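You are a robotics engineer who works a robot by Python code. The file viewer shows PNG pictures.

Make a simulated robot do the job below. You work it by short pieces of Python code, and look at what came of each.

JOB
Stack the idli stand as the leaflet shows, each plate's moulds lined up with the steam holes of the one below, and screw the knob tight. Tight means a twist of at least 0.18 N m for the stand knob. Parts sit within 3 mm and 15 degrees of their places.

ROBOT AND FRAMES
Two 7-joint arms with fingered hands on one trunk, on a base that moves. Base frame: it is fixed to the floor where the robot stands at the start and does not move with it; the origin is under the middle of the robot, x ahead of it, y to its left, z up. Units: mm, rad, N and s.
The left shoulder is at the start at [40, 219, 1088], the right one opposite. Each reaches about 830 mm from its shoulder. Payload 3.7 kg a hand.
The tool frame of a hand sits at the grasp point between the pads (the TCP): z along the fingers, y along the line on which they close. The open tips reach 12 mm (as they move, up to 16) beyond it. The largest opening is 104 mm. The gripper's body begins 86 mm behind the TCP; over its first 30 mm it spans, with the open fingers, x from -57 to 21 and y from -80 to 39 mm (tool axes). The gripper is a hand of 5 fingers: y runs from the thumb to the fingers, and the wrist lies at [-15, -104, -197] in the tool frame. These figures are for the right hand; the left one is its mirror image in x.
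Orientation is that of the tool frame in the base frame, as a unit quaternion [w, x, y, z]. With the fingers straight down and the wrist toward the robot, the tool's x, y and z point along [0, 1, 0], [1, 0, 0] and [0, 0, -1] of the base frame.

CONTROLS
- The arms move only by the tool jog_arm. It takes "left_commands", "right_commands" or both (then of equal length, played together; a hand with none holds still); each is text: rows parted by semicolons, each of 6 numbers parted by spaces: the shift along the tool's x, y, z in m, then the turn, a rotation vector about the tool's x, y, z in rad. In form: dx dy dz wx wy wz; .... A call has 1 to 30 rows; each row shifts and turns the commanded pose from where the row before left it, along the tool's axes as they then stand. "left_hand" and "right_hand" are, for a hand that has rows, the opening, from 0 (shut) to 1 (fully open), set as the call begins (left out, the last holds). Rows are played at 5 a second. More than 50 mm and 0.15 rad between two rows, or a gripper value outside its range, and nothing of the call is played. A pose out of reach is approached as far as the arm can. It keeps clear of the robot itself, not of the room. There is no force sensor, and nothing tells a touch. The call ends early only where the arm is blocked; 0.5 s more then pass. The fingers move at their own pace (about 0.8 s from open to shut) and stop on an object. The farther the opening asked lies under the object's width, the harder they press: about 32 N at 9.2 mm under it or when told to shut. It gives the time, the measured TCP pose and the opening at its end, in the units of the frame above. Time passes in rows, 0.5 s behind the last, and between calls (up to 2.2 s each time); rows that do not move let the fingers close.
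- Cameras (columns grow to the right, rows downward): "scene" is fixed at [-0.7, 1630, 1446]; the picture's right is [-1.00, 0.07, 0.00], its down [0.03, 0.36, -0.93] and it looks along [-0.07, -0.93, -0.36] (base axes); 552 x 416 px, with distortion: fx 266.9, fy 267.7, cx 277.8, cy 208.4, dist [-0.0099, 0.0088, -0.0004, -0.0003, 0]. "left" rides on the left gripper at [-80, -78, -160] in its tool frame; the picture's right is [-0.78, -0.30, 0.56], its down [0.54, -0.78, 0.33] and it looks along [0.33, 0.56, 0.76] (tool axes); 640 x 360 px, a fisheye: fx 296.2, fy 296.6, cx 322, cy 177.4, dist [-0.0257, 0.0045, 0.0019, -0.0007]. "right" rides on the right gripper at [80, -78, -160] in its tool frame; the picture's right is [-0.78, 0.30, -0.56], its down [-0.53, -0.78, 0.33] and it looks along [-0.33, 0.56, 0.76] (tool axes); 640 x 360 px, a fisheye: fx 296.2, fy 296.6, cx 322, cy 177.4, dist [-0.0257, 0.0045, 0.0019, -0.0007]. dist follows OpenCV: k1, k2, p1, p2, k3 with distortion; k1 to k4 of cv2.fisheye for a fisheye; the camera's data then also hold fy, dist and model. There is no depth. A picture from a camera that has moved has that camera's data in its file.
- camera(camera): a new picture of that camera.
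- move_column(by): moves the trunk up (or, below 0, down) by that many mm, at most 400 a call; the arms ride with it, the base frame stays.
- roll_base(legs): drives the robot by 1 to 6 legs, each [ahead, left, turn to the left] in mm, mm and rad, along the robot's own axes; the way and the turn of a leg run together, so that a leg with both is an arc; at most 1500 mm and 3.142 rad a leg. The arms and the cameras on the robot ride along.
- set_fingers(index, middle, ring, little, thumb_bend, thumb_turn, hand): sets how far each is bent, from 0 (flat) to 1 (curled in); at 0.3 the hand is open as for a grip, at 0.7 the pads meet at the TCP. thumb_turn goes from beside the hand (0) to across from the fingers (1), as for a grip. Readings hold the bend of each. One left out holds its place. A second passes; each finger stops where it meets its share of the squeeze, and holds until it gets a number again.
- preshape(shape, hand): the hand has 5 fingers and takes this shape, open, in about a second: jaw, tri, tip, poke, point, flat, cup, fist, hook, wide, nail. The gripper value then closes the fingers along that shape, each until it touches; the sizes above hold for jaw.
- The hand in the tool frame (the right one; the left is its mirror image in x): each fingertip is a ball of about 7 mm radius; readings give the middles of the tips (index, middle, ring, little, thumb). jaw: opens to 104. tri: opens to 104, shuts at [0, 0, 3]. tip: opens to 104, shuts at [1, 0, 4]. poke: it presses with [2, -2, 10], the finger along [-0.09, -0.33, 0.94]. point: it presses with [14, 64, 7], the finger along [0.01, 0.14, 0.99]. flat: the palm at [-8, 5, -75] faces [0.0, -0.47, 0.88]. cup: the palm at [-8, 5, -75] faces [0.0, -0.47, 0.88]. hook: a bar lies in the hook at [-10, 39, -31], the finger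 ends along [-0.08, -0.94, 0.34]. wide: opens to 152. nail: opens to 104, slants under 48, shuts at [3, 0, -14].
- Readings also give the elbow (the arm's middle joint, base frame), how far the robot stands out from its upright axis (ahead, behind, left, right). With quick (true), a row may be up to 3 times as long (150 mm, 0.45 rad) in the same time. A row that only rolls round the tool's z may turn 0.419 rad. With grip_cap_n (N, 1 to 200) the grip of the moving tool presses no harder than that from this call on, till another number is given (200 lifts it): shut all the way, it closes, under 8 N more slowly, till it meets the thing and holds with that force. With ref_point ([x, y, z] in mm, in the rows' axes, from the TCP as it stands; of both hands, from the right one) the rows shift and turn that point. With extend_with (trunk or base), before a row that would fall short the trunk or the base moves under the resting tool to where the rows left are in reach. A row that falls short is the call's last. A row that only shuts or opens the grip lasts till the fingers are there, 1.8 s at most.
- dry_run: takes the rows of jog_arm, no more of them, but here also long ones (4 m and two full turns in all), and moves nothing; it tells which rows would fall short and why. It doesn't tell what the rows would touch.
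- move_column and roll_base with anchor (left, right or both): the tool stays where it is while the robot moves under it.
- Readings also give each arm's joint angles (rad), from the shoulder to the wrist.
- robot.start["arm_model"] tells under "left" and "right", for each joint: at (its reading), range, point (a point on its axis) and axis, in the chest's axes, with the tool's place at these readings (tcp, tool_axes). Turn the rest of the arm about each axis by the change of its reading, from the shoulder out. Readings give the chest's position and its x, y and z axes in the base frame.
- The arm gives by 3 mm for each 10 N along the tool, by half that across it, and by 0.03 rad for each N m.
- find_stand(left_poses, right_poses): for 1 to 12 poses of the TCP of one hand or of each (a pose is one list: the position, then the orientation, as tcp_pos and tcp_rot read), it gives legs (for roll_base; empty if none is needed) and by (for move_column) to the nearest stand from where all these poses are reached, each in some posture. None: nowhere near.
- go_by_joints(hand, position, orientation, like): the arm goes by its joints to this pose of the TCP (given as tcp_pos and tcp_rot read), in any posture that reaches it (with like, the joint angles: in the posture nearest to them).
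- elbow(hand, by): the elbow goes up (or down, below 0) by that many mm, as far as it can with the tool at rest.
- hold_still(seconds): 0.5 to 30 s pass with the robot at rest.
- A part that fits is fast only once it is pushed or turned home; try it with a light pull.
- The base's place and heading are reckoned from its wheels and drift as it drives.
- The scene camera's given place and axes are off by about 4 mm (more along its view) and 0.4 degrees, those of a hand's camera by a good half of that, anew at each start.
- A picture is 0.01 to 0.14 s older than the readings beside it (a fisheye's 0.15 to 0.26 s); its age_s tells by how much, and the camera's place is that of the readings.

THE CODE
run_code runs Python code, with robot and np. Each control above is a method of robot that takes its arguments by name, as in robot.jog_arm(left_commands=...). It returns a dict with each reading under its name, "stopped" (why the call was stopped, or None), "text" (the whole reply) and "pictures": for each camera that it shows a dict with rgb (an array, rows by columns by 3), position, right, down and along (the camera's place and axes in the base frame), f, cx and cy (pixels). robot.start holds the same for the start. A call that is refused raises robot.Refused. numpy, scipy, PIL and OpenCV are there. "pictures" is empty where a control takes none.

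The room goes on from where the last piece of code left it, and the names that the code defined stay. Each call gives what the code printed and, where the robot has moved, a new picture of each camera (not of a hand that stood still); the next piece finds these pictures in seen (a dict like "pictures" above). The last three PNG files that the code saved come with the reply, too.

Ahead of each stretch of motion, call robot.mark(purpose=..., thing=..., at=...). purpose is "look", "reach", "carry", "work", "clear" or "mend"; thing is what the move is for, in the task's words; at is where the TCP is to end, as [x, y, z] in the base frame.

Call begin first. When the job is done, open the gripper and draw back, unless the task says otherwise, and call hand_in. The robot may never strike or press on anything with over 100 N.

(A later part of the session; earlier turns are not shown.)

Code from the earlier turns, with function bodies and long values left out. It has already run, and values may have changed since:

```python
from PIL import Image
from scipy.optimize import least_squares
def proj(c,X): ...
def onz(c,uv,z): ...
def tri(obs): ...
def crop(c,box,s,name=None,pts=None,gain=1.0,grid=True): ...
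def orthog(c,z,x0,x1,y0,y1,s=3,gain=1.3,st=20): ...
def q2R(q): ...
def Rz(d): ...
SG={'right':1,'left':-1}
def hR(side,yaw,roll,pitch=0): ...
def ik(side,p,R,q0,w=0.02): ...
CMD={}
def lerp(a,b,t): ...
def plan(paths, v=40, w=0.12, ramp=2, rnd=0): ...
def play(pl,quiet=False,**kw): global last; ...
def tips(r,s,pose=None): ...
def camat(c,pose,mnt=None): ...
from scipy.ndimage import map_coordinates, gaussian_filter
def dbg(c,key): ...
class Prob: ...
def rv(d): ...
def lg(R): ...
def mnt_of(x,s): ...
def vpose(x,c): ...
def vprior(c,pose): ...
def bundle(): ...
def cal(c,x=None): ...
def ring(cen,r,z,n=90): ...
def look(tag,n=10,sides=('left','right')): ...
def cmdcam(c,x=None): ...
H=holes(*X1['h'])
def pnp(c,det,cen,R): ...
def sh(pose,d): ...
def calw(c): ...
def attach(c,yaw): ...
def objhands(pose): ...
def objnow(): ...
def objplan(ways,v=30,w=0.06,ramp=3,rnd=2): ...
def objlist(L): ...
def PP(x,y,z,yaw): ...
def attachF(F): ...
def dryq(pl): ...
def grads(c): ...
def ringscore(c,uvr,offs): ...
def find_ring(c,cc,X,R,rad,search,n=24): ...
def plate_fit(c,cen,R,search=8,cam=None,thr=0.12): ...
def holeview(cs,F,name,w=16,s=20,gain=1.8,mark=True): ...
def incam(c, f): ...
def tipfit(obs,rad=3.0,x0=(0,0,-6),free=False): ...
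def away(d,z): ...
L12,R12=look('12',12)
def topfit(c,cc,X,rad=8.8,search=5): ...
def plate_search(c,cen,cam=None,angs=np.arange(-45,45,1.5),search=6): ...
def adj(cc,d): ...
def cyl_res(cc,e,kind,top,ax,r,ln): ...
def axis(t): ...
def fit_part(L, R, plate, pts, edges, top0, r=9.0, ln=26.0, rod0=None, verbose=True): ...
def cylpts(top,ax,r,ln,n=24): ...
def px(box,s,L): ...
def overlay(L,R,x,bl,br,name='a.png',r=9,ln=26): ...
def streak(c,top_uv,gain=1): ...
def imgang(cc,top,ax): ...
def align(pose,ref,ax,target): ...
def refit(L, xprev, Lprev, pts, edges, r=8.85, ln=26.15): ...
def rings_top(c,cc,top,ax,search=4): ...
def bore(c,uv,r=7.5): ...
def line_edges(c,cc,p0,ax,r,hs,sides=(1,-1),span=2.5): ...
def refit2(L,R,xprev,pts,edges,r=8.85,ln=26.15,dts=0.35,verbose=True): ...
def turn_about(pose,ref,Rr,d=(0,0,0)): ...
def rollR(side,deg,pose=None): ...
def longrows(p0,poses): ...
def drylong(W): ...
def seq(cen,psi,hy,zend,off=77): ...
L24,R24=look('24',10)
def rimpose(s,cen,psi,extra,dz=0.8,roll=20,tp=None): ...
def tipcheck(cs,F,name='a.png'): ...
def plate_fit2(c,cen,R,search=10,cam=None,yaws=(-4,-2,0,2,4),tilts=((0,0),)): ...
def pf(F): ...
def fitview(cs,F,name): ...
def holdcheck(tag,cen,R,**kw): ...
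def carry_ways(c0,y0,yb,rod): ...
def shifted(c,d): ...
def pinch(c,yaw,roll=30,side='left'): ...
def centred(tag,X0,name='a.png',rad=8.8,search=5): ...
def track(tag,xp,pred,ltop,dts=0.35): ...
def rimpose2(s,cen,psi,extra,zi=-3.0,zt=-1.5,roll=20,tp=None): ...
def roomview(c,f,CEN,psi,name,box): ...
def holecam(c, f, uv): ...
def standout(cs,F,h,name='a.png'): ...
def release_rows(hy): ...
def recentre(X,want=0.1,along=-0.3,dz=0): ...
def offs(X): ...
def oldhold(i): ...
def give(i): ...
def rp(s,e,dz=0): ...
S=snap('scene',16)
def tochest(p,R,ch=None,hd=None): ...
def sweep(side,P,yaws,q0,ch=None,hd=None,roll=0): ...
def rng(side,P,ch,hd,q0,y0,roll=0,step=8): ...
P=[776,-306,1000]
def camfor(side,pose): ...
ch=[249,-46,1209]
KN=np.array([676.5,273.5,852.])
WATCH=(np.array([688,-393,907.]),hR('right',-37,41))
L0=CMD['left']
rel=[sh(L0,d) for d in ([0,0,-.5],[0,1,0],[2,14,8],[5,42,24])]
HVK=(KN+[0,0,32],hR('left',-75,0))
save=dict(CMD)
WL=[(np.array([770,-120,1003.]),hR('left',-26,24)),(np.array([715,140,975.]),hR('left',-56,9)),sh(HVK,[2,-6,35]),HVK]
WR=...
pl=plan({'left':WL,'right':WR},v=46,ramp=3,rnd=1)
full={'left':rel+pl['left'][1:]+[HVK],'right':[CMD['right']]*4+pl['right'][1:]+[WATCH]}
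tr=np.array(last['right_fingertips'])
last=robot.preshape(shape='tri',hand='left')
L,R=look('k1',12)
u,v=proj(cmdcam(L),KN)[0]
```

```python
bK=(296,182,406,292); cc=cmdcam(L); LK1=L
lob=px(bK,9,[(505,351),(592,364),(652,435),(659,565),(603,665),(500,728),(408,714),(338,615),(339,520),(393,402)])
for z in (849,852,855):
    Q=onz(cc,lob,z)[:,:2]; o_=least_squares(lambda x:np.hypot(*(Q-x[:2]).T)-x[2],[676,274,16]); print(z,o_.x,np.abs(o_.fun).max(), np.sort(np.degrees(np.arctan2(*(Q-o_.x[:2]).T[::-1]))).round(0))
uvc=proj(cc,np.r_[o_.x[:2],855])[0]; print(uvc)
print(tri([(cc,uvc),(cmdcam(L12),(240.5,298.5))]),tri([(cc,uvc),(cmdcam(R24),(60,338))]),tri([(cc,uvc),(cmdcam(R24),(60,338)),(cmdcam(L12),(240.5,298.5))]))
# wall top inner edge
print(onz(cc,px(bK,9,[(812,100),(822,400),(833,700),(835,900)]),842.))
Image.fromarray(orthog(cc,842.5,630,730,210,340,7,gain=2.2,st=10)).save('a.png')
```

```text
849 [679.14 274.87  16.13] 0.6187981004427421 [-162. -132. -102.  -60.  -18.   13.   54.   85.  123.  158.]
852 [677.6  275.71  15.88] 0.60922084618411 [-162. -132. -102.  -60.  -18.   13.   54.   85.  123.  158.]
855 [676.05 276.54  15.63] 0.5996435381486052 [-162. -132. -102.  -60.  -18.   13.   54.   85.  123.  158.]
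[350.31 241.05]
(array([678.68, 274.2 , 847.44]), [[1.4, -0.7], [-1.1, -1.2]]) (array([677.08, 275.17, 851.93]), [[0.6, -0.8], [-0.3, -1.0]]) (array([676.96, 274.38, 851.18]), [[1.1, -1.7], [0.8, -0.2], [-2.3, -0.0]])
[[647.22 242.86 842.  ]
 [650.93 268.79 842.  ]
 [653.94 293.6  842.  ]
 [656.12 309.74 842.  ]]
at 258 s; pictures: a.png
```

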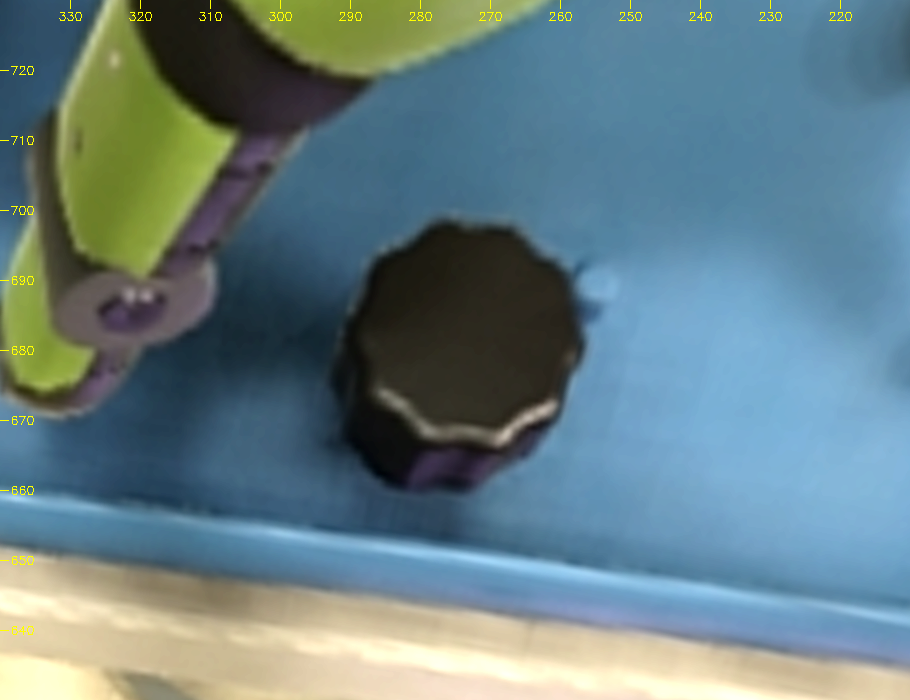

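```python
KN=np.array([677.6,275.7,852.])
G=(KN+[0,0,-5.8+3.3]-CMD['left'][1][:,1]*0.4,CMD['left'][1])
pl=plan({'left':[sh(G,[0,0,20]),G]},v=8,ramp=2,rnd=1); pl['left']+=[G]*2
r=play(pl,left_hand=0.42)
L,=look('k2',12,('left',)); cc=cmdcam(L); print(L['tips'])
u,v=proj(cc,KN)[0]; bK=(int(u)-55,int(v)-55,int(u)+55,int(v)+55); print(bK)
crop(L,bK,9,'a.png',gain=2.5,pts=proj(cc,np.vstack([ring(KN,16,KN[2],20),tips(last,'left')[[0,1,4]]])))
```

```text
left cmd [677.5  276.09 849.5 ] read-cmd [ 1.5  -3.09  0.8 ] w 43.7 q [1.084, 1.34, -1.539, 1.815, 1.939, -0.73, -1.031]
clock 261.4 chest [256.7, 18.1, 1208.7]
[[ -8.4  29.    4.3]
 [  9.   28.9   3.6]
 [ 25.5  -7.6 -54.9]
 [ 36.4  -8.2 -61.3]
 [  0.  -29.4   2.8]]
(270, 173, 380, 283)
at 262 s; pictures: scene, left, a.png
```

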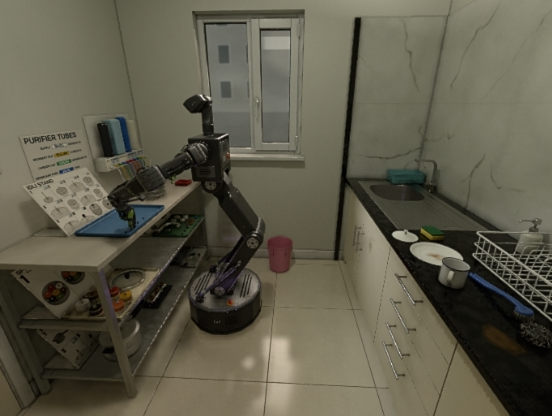

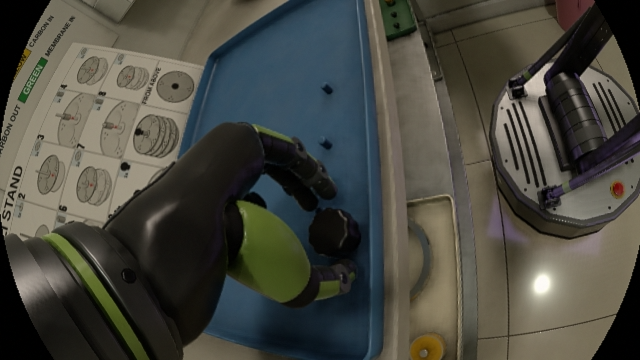

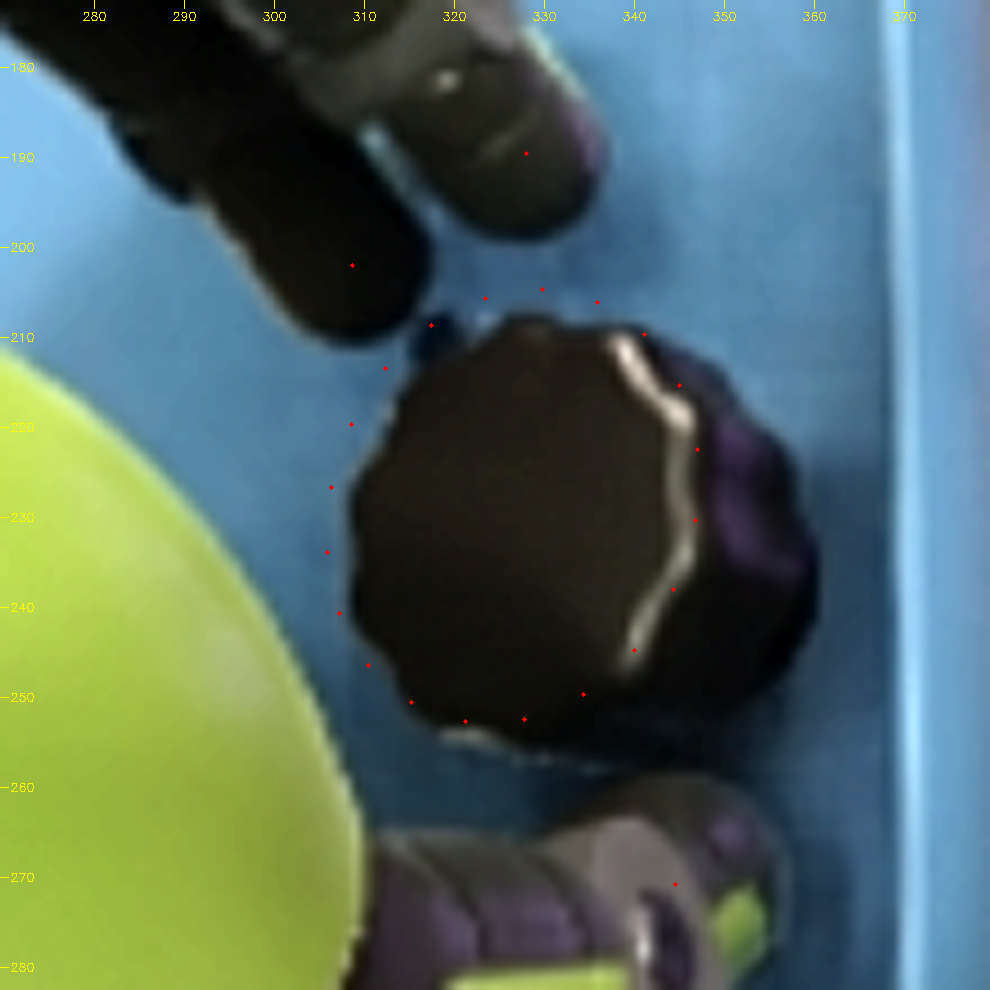

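```python
LK2=L
lob2=px(bK,9,[(535,314),(630,330),(697,410),(700,548),(637,672),(530,742),(432,728),(352,618),(351,500),(412,385)])
def circfit(cc,uv,z):
    Q=onz(cc,uv,z)[:,:2]; o_=least_squares(lambda x:np.hypot(*(Q-x[:2]).T)-x[2],np.r_[Q.mean(0),16]); return o_.x,np.abs(o_.fun).max()
for z in (848,850,852,854):
    k,e_=circfit(cc,lob2,z); k1,_=circfit(cmdcam(LK1),lob,z); print(z,k,round(e_,2),k1,'tool',CMD['left'][1].T@(np.r_[k[:2],z]-CMD['left'][0]))
# pegs and wall, to tie the two pictures together
print('wall',onz(cc,px(bK,9,[(882,100),(890,400),(897,700),(898,900)]),842.))
for c,uvs in ((LK1,[(340.5,104),(341,157.5)]),(LK2,[(324,86),(323,141)])):
    Image.fromarray(np.hstack([crop(c,(int(u)-12,int(v)-12,int(u)+14,int(v)+14),15,gain=2) for u,v in uvs])).save('a.png' if c is LK1 else 'b.png')
```

```text
848 [679.   276.13  16.04] 0.48 [679.66 274.59  16.22] tool [1.46 0.35 1.5 ]
850 [677.77 276.82  15.84] 0.47 [678.63 275.15  16.05] tool [ 0.45 -0.64 -0.5 ]
852 [676.54 277.51  15.64] 0.47 [677.6  275.71  15.88] tool [-0.56 -1.63 -2.5 ]
854 [675.3  278.21  15.44] 0.46 [676.56 276.26  15.72] tool [-1.57 -2.61 -4.5 ]
wall [[647.97 249.96 842.  ]
 [650.98 272.6  842.  ]
 [653.62 294.01 842.  ]
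 [655.45 307.86 842.  ]]
at 262 s; pictures: a.png, b.png
```

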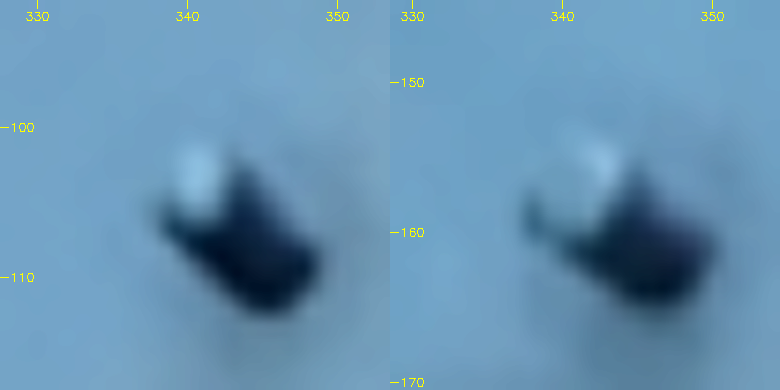

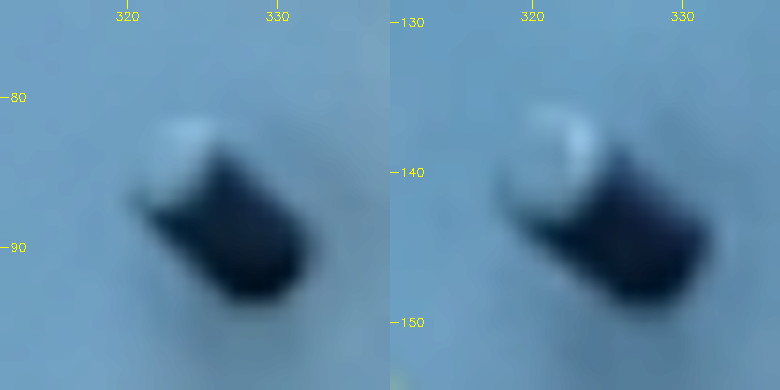

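```python
T=sh(CMD['left'],-CMD['left'][1][:,1]*1.3+[0,0,-1.3])
r=play({'left':[T]*5},left_hand=0.0,grip_cap_n=10)
L,=look('k3',12,('left',)); cc=cmdcam(L); print(L['tips']); LK3=L
crop(L,bK,9,'a.png',gain=2.5,pts=proj(cc,np.vstack([tips(last,'left')[[0,1,4]]])))
```

```text
left cmd [677.16 277.34 848.2 ] read-cmd [ 1.34 -1.44  0.7 ] w 26.8 q [1.08, 1.342, -1.538, 1.812, 1.944, -0.73, -1.042]
clock 265.2 chest [256.7, 18.1, 1208.7]
[[ -8.8  20.1   5.1]
 [  9.6  18.4   2.6]
 [ 25.6  -7.  -56.7]
 [ 35.5  -7.9 -64. ]
 [ -0.7 -20.4   3.7]]
at 265 s; pictures: scene, left, a.png
```

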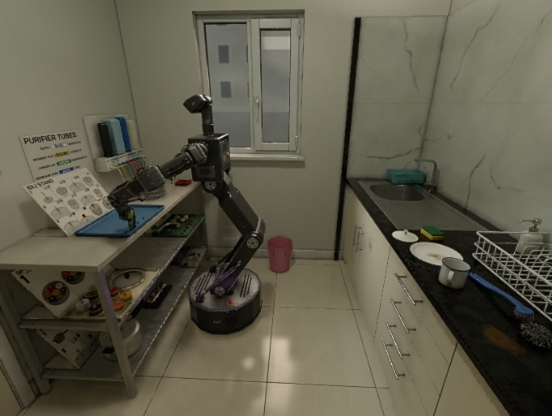

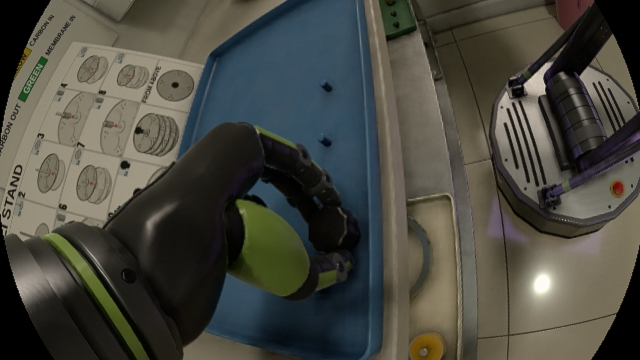

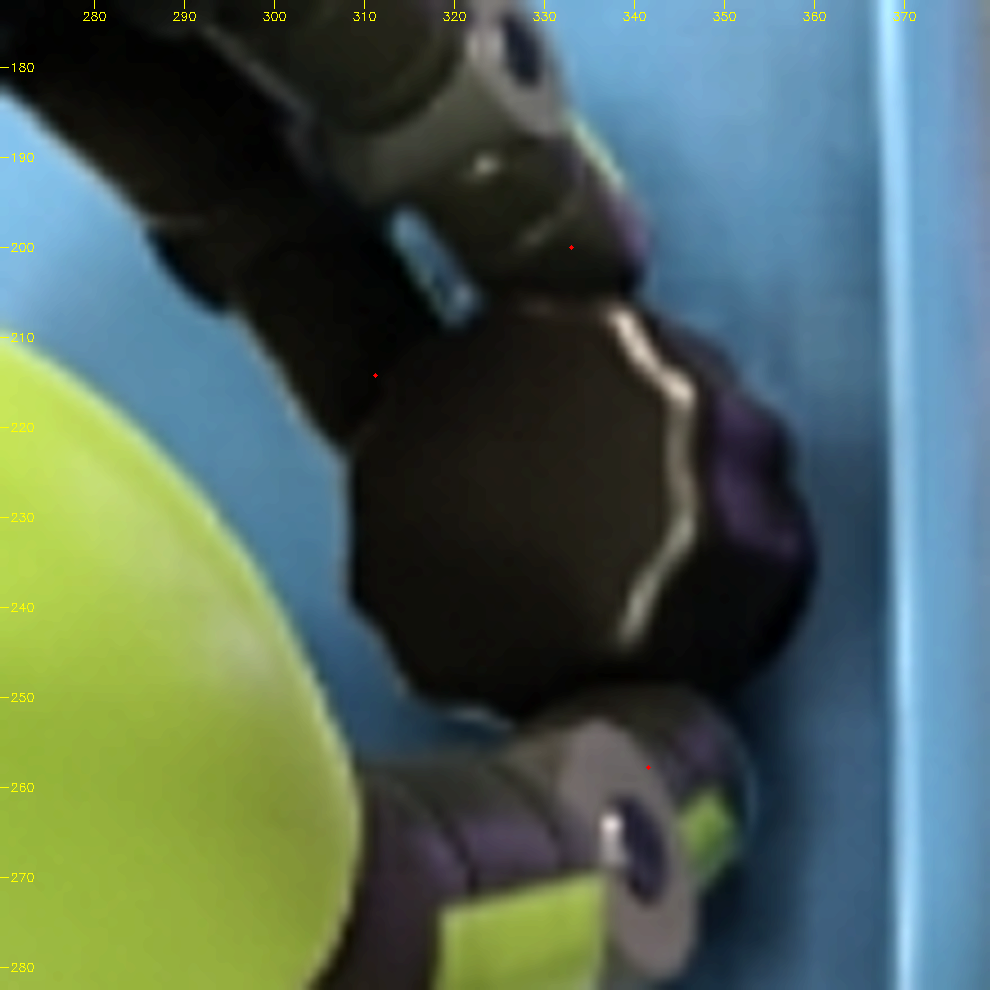

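```python
for hd in (-52,-55,-58):
    ch=[256,15,1209]
    print(hd,rng('left',[776,-306,1005],ch,hd,[1.5,0.3,-1.55,1.4,1.0,-1.0,1.2],-48,step=4))
q=last['right_joint angles']
for hd in (-7,-20,-35,-45,-55,-58):
    p,Rm=tochest(WATCH[0],WATCH[1],ch,hd); q,e_,er,mg,pts=ik('right',p,Rm,q); print(hd,q.round(2),'%.1f m%.2f'%(e_,mg),'elbow',(np.array(ch)+Rz(hd)@pts[3]).round(0))
B0=np.array([253.7,15.7,0]); TURN=-49
pre=B0+Rz(-TURN)@(np.array([745,-215,1035.])-B0); print(pre)
up=[sh(CMD['left'],[0,0,z]) for z in (2,7,15,26)]
save=dict(CMD); CMD['left']=up[-1]
W=[(np.array([680,277,915.]),hR('left',-62,0)),(np.array([(680+pre[0])/2,(277+pre[1])/2,985.]),hR('left',-20,0)),(pre,hR('left',30,0))]
pl=plan({'left':W},v=30,w=0.145,ramp=2,rnd=1); CMD.update(save)
rows=up+pl['left']; print(len(rows),dryq({'left':rows}))
```

```text
-52 [(68, array([ 1.7 ,  0.1 , -2.04,  0.65,  1.7 , -1.97,  2.6 ])), (-172, array([ 1.52,  0.23, -1.27,  0.24,  1.84, -1.93, -2.05]))]
-55 [(72, array([ 1.73,  0.19, -2.09,  0.72,  1.79, -1.97,  2.7 ])), (-184, array([ 1.56,  0.22, -1.6 ,  0.16,  2.07, -2.01, -2.28]))]
-58 [(80, array([ 1.74,  0.26, -2.12,  0.73,  1.88, -1.99,  2.83])), (-188, array([ 1.54,  0.4 , -1.51,  0.42,  2.02, -1.99, -2.2 ]))]
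-7 [ 0.02  1.35 -0.41  1.92 -2.42  0.43 -1.56] 0.0 m0.44 elbow [ 249. -514. 1132.]
-20 [ 0.69  1.06 -0.96  1.76 -2.26  0.56 -1.84] 0.0 m0.61 elbow [ 234. -496. 1087.]
-35 [ 1.13  0.73 -1.44  1.52 -2.09  0.47 -1.93] 0.0 m0.77 elbow [ 235. -477. 1106.]
-45 [ 1.25  0.47 -1.6   1.32 -1.86  0.41 -2.11] 0.0 m0.87 elbow [ 236. -451. 1118.]
-55 [ 1.22  0.2  -1.53  1.08 -1.65  0.48 -2.44] 0.0 m0.56 elbow [ 234. -408. 1104.]
-58 [ 1.21  0.11 -1.49  1.   -1.6   0.51 -2.54] 0.0 m0.46 elbow [ 236. -393. 1099.]
[ 750.13  235.14 1035.  ]
19 every row is in reach
at 267 s; pictures: scene
```

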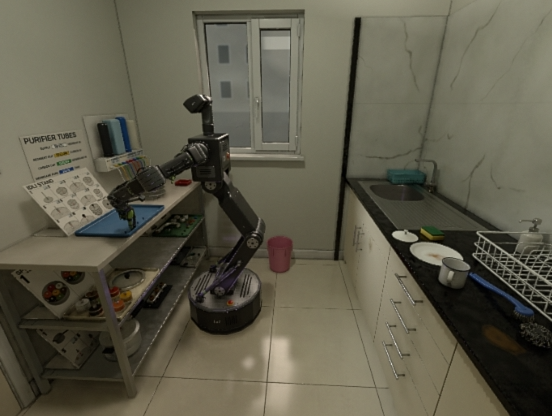

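```python
TURN=-51; pre=B0+Rz(-TURN)@(np.array([745,-215,1035.])-B0); print(pre)
save=dict(CMD); CMD['left']=up[-1]
W=[(np.array([680,277,915.]),hR('left',-62,0)),(np.array([(680+pre[0])/2,(277+pre[1])/2,985.]),hR('left',-20,0)),(pre,hR('left',30,0))]
pl=plan({'left':W},v=30,w=0.145,ramp=2,rnd=1); CMD.update(save)
robot.mark(purpose='carry',thing='knob',at=[776,-306,1005])
r=play({'left':up+pl['left']})
L,=look('k4',8,('left',)); crop(L,bK,9,'a.png',gain=2.5); print(last['stands out'],last['left_elbow'],last['right_elbow'])
```

```text
[ 742.17  252.33 1035.  ]
left cmd [ 742.17  252.33 1035.  ] read-cmd [ 0.63 -1.33  1.7 ] w 23.0 q [1.436, 1.07, -1.335, 2.168, 0.925, -1.772, 1.621]
clock 272.4 chest [257.8, 17.2, 1211.8]
[538.0, 307.0, 555.0, 597.0] [520.0, 476.4, 1195.5] [270.3, -517.8, 1183.2]
at 273 s; pictures: scene, left, a.png
```

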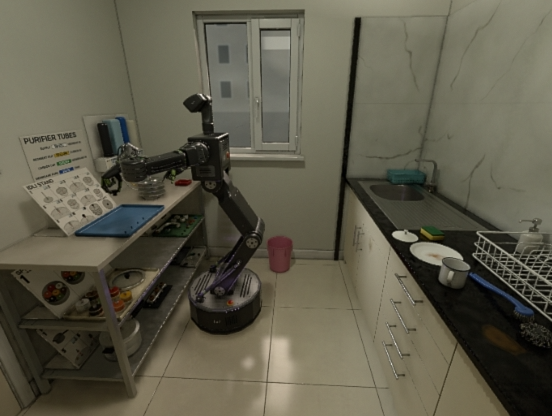

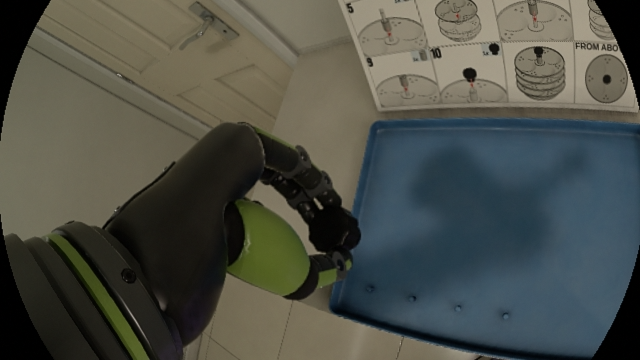

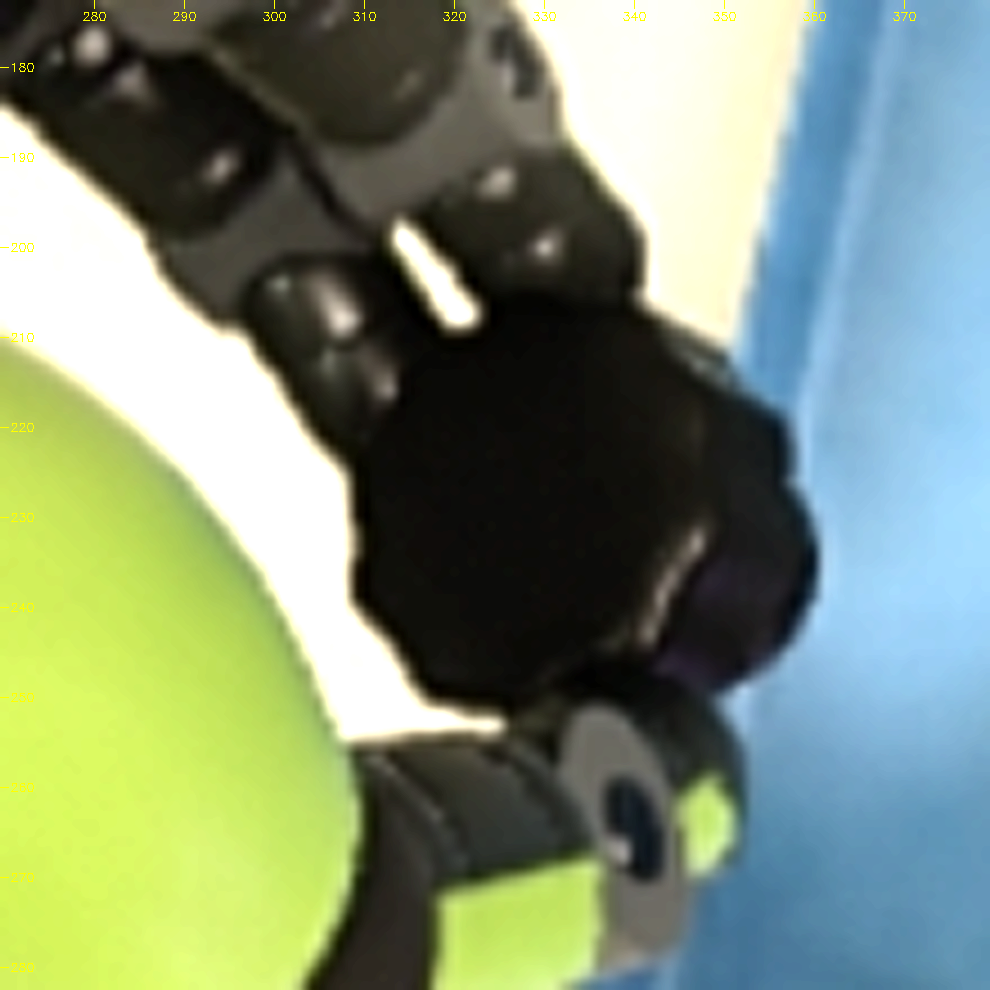

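```python
r=robot.roll_base(legs=[[0,0,float(np.radians(TURN))]],anchor='right'); last=r
print(r['text'])
```

```text
clock: 282.1
left_tcp_pos: [740.3, -224.1, 1036.4]
left_tcp_rot: [0.002, 0.831, 0.557, -0.001]
left_grip_width: 22.0
left_shape: tri
left_bend: [0.61, 0.63, 1.0, 1.0, 0.61, 1.0]
left_fingertips: [[-8.3, 19.0, 3.9], [9.1, 16.4, 4.4], [25.0, -3.7, -65.6], [37.0, -5.1, -70.9], [-0.7, -20.4, 3.7]]
left_joint angles: [1.436, 1.07, -1.335, 2.175, 0.925, -1.773, 1.625]
left_elbow: [780.5, 91.6, 1194.2]
right_tcp_pos: [678.8, -404.0, 906.5]
right_tcp_rot: [-0.154, 0.843, 0.407, 0.316]
right_grip_width: 96.0
right_shape: tip
right_bend: [0.32, 0.93, 0.95, 0.96, 0.33, 0.97]
right_fingertips: [[0.0, 56.4, 2.8], [-9.0, -4.1, -47.5], [-24.4, -7.8, -56.1], [-35.8, -7.7, -60.9], [0.1, -60.3, 1.3]]
right_joint angles: [1.267, 0.129, -1.618, 1.025, -1.503, 0.438, -2.525]
right_elbow: [225.4, -398.7, 1115.7]
trunk travel left (down, up): [-450.0, 21.0]
robot x, y, heading: [257.4, 18.7, -1.028]
stands out: [645.0, 305.0, 558.0, 307.0]
chest position: [258.8, 15.7, 1212.2]
chest axes: [[0.5147, -0.8574, -0.003], [0.8574, 0.5147, -0.0014], [0.0028, -0.0018, 1.0]]
at 282 s; pictures: scene, right, left
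```

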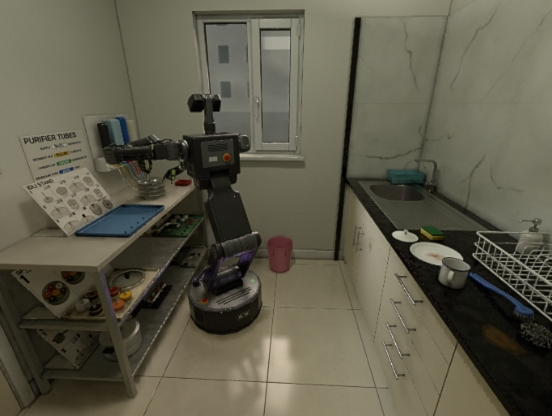

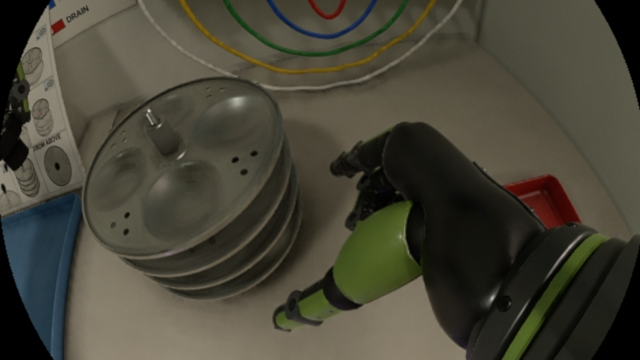

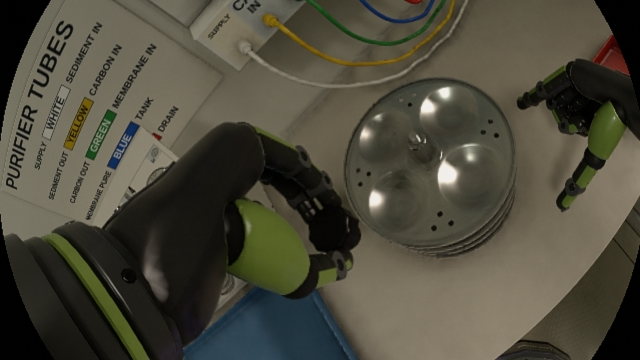

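```python
CMD['left']=(np.array([741,-222.8,1035.]),hR('left',-22.2,0))
CMD['right']=(np.array(last['right_tcp_pos']),q2R(last['right_tcp_rot']))
L,R=look('k5',12); LK5,RK5=L,R
fL=plate_search(L,np.array([769,-318,939.]),search=16,angs=np.arange(-46,-28,1.5)); fR=plate_search(R,np.array([769,-318,939.]),search=16,angs=np.arange(-46,-28,1.5)); pf([fL,fR])
crop(L,(370,100,480,210),9,'a.png',gain=1.8,pts=proj(cmdcam(L),np.vstack([ring(fL[0],3,fL[0][2]+40.5,12),ring(fL[0],9,fL[0][2]+28.15,20)])))
crop(R,(0,60,200,200),6,'b.png',gain=2.2,pts=proj(cmdcam(R),np.vstack([ring(fR[0],3,fR[0][2]+40.5,12),ring(fR[0],9,fR[0][2]+28.15,20)])))
```

```text
[ 769.52 -317.53  938.75] [  0.46   0.36 -37.38] 0.16 [0, 1, 2, 3, 4, 5, 6, 7, 8, 9, 10, 11]
[ 768.23 -319.52  940.81] [  0.36  -0.51 -37.47] 0.17 [0, 1, 4, 5, 6, 7, 8, 9, 10, 11]
at 285 s; pictures: a.png, b.png
```

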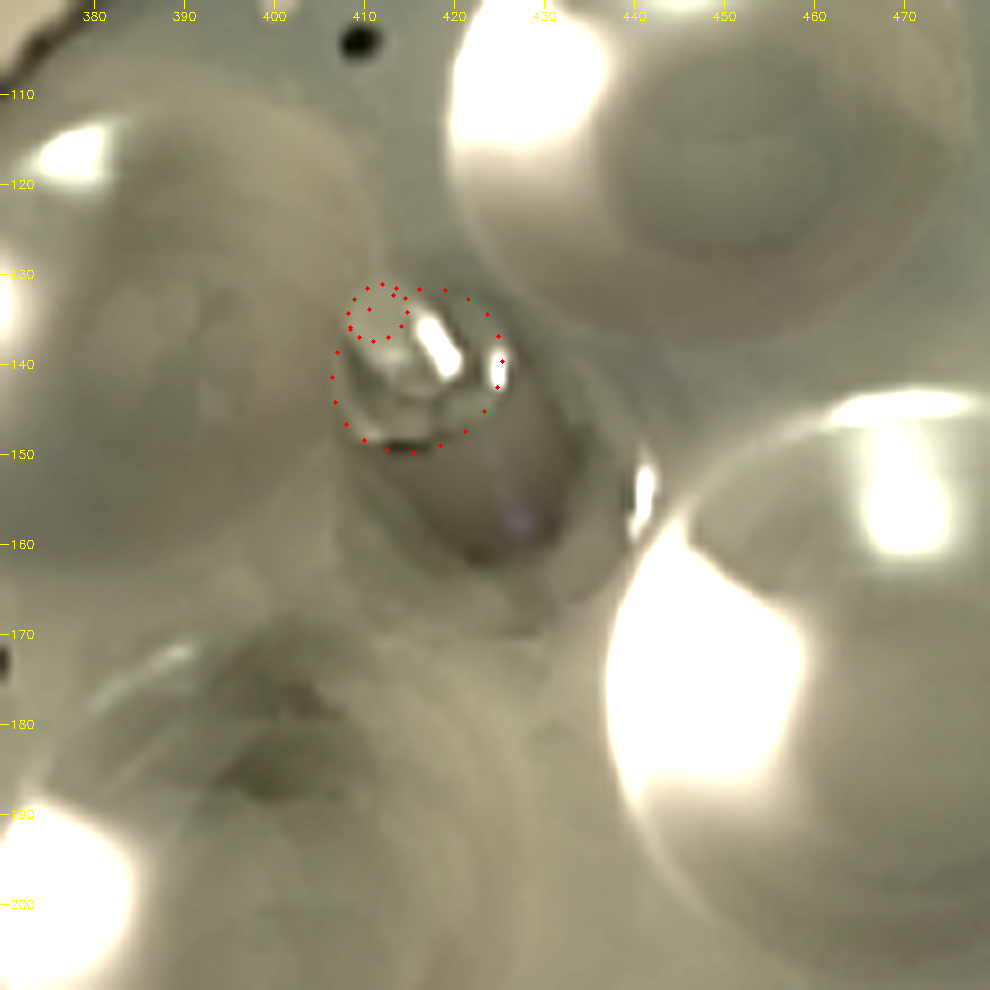

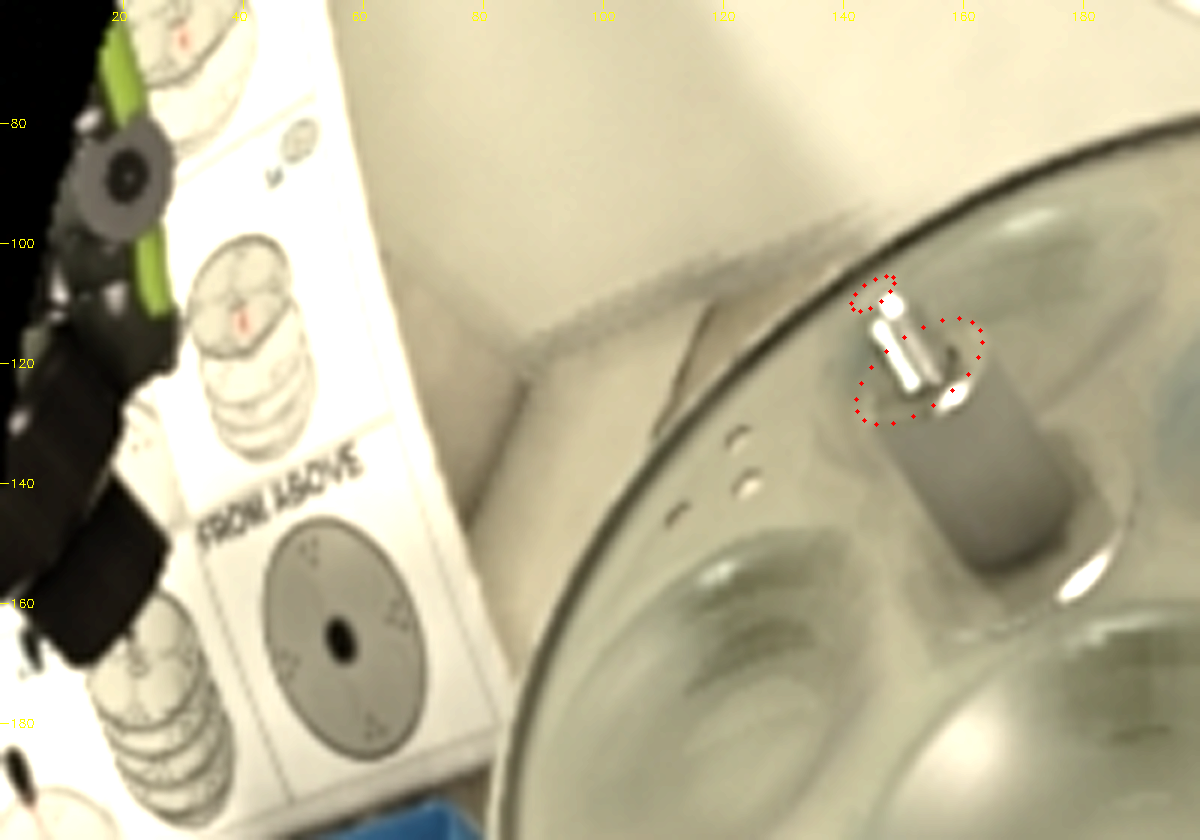

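```python
AX=np.array([769.5,-317.5]); TIPZ=979.3
def at(yaw,z,ax=None): return (np.r_[AX if ax is None else ax,z],hR('left',yaw,0))
for y0 in (85,75,65):
    W=[at(10,1025),at(40,1015),at(y0,1010)]+[at(y,1003) for y in np.arange(y0-15,-200,-15)]
    r=robot.dry_run(left_commands=longrows(CMD['left'],W)); print(y0,[y0-15*(i+1) for i in range(len(W)-3)]); print(r['text'][:900]); print()
```

```text
85 [70, 55, 40, 25, 10, -5, -20, -35, -50, -65, -80, -95, -110, -125, -140, -155, -170, -185]
every row is in reach
left fingertips at the last pose, as now bent (base frame): [[749.0, -310.0, 1001.0], [749.0, -327.0, 1001.0], [768.0, -344.0, 1071.0], [768.0, -356.0, 1076.0], [788.0, -321.0, 1002.0]]

75 [60, 45, 30, 15, 0, -15, -30, -45, -60, -75, -90, -105, -120, -135, -150, -165, -180, -195]
every row is in reach
left fingertips at the last pose, as now bent (base frame): [[751.0, -307.0, 1001.0], [748.0, -324.0, 1001.0], [764.0, -344.0, 1071.0], [762.0, -356.0, 1076.0], [787.0, -325.0, 1002.0]]

65 [50, 35, 20, 5, -10, -25, -40, -55, -70, -85, -100, -115, -130, -145, -160, -175, -190]
every row is in reach
left fingertips at the last pose, as now bent (base frame): [[750.0, -308.0, 1001.0], [749.0, -325.0, 1001.0], [766.0, -344.0, 1071.0], [765.0, -356.0, 1076.0], [788.0, -323.0, 1002.0]]
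at 287 s; pictures: scene
```

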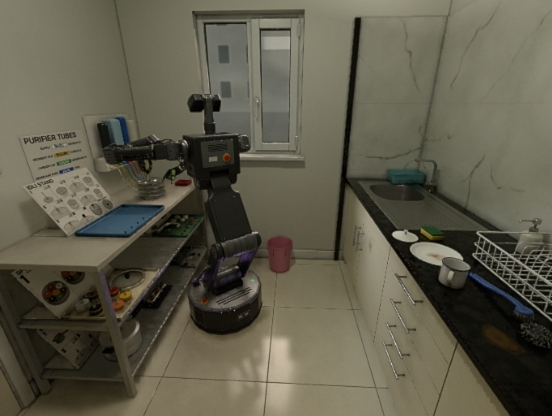

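```python
robot.mark(purpose='carry',thing='knob',at=[769,-317,1004])
W=[(np.array([758,-282,1030.]),hR('left',18,0)),at(52,1022),at(68,1010)]
pl=plan({'left':W},v=20,w=0.14,ramp=2,rnd=1); pl['left']+=[pl['left'][-1]]*2
print(len(pl['left']),dryq(pl))
r=play(pl)
L,R=look('k6',14); LK6,RK6=L,R
bR=(80,30,200,150)
crop(R,bR,9,'a.png',gain=2.0); crop(L,bK,9,'b.png',gain=2.5)
```

```text
16 every row is in reach
left cmd [ 769.5 -317.5 1010. ] read-cmd [-3.7 -1.8  2. ] w 22.9 q [1.721, 0.353, -1.911, 0.967, 1.609, -2.016, 2.744]
clock 291.0 chest [260.0, 13.7, 1212.8]
at 292 s; pictures: scene, left, a.png, b.png
```

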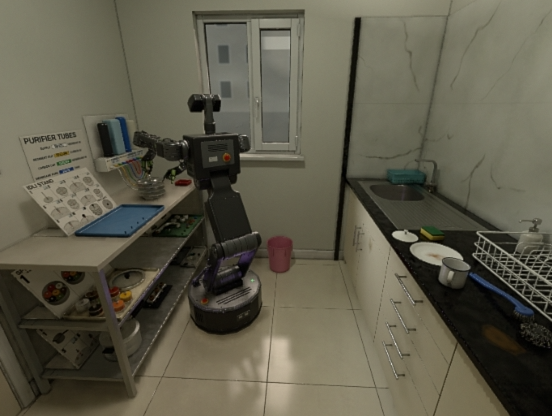

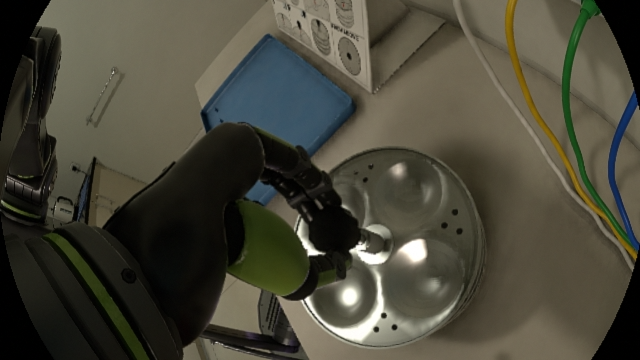

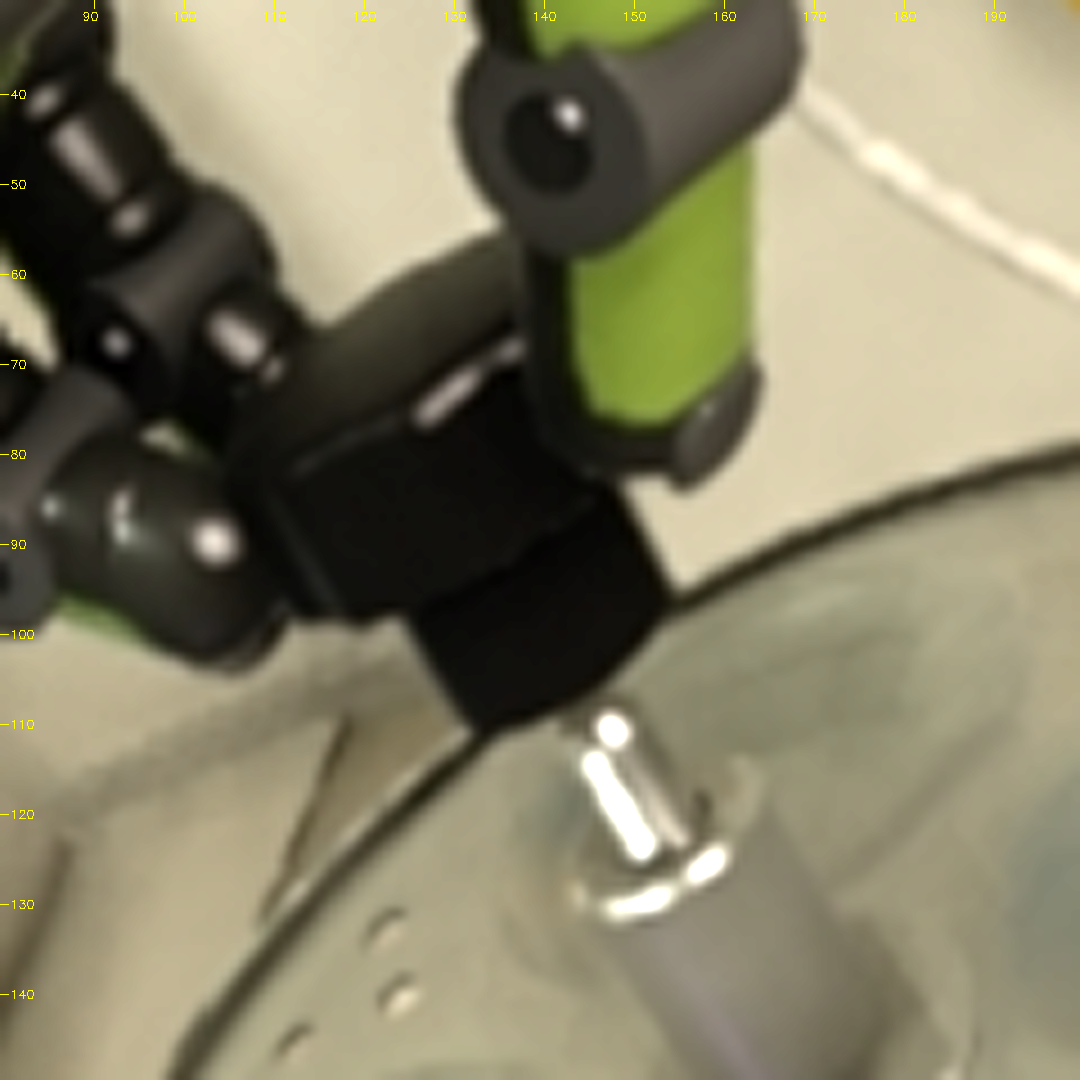

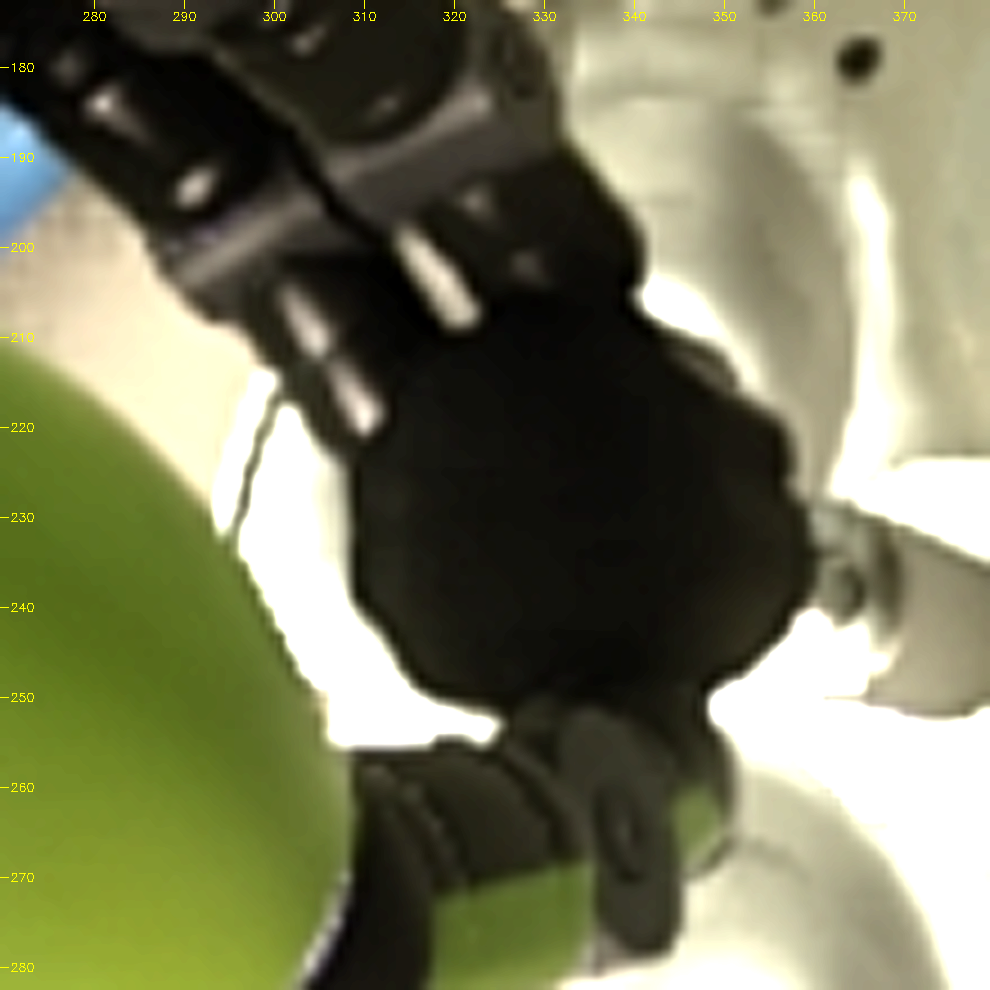

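```python
def sil_pts(c,c0,angs,r0=14,r1=34,thr=None):
    g=gaussian_filter(np.log(c['rgb'].astype(float).mean(2)+10),0.5); gl=gaussian_filter(c['rgb'].astype(float).mean(2),0.5); out=[]
    for a in np.radians(angs):
        rs=np.arange(r0,r1,0.05); d=np.array([np.cos(a),np.sin(a)]); pr=map_coordinates(gl,[c0[1]+rs*d[1],c0[0]+rs*d[0]],order=3)
        gr=np.gradient(pr); i=gr.argmax(); out.append(np.array(c0)+d*rs[i])
    return np.array(out)
def knobring(top,ax,ph,r0,amp,h,n=240):
    e1=np.cross([0,1,0.],ax); e1/=np.linalg.norm(e1); e2=np.cross(ax,e1); t=np.linspace(0,2*np.pi,n,endpoint=False); r=r0+amp*np.cos(10*(t-np.radians(ph)))
    return top-ax*h+np.outer(r*np.cos(t),e1)+np.outer(r*np.sin(t),e2)
def sil_res(cc,E,c0,top,ax,ph,r0,amp,hh,h0=0.5):
    al=np.arctan2(*(E-c0).T[::-1]); rr=np.hypot(*(E-c0).T); best=np.zeros(len(E))
    for h in np.linspace(h0,hh,7):
        U=proj(cc,knobring(top,ax,ph,r0,amp,h))-c0; a_=np.arctan2(U[:,1],U[:,0]); best=np.maximum(best,np.interp(al,a_,np.hypot(*U.T),period=2*np.pi))
    return rr-best
c0=np.array([334.,232.]); A2=np.r_[np.arange(-125,45,4),np.arange(100,225,4)]
E2=sil_pts(LK2,c0,A2,19,30); cc2=cmdcam(LK2); up_=np.array([0,0,1.])
o2=least_squares(lambda x:sil_res(cc2,E2,c0,np.r_[x[:2],850.],up_,x[2],x[3],x[4],x[5]),[677.7,276.8,14,15.5,0.5,15],loss='soft_l1',f_scale=0.3); print(o2.x,np.median(np.abs(o2.fun)))
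k=o2.x
crop(LK2,bK,9,'a.png',gain=2.5,pts=np.vstack([proj(cc2,knobring(np.r_[k[:2],850],up_,k[2],k[3],k[4],h,60)) for h in (0.5,k[5])]))
c6=np.array([334.,230.]); A6=np.r_[np.arange(-32,50,4),np.arange(110,198,4)]
E6=sil_pts(LK6,c6,A6,19,29)
crop(LK6,bK,9,'b.png',gain=1.2,pts=E6)
fL=plate_fit2(L,np.r_[AX,939],Rz(-37.4)); fR=plate_fit2(R,fR[0],Rz(-37.4),search=5); pf([fL,fR])
```

```text
[677.85 276.78  13.24  15.68   0.52  17.08] 0.3374729799507712
[ 771.15 -317.07  937.74] [  0.17   1.97 -36.81] 0.09 [0, 1, 2, 3, 5, 6, 8, 9, 10, 11]
[ 768.02 -319.41  941.22] [  0.24  -0.6  -37.6 ] 0.12 [0, 1, 2, 3, 4, 5, 6, 7, 8, 9, 10, 11]
at 292 s; pictures: a.png, b.png
```

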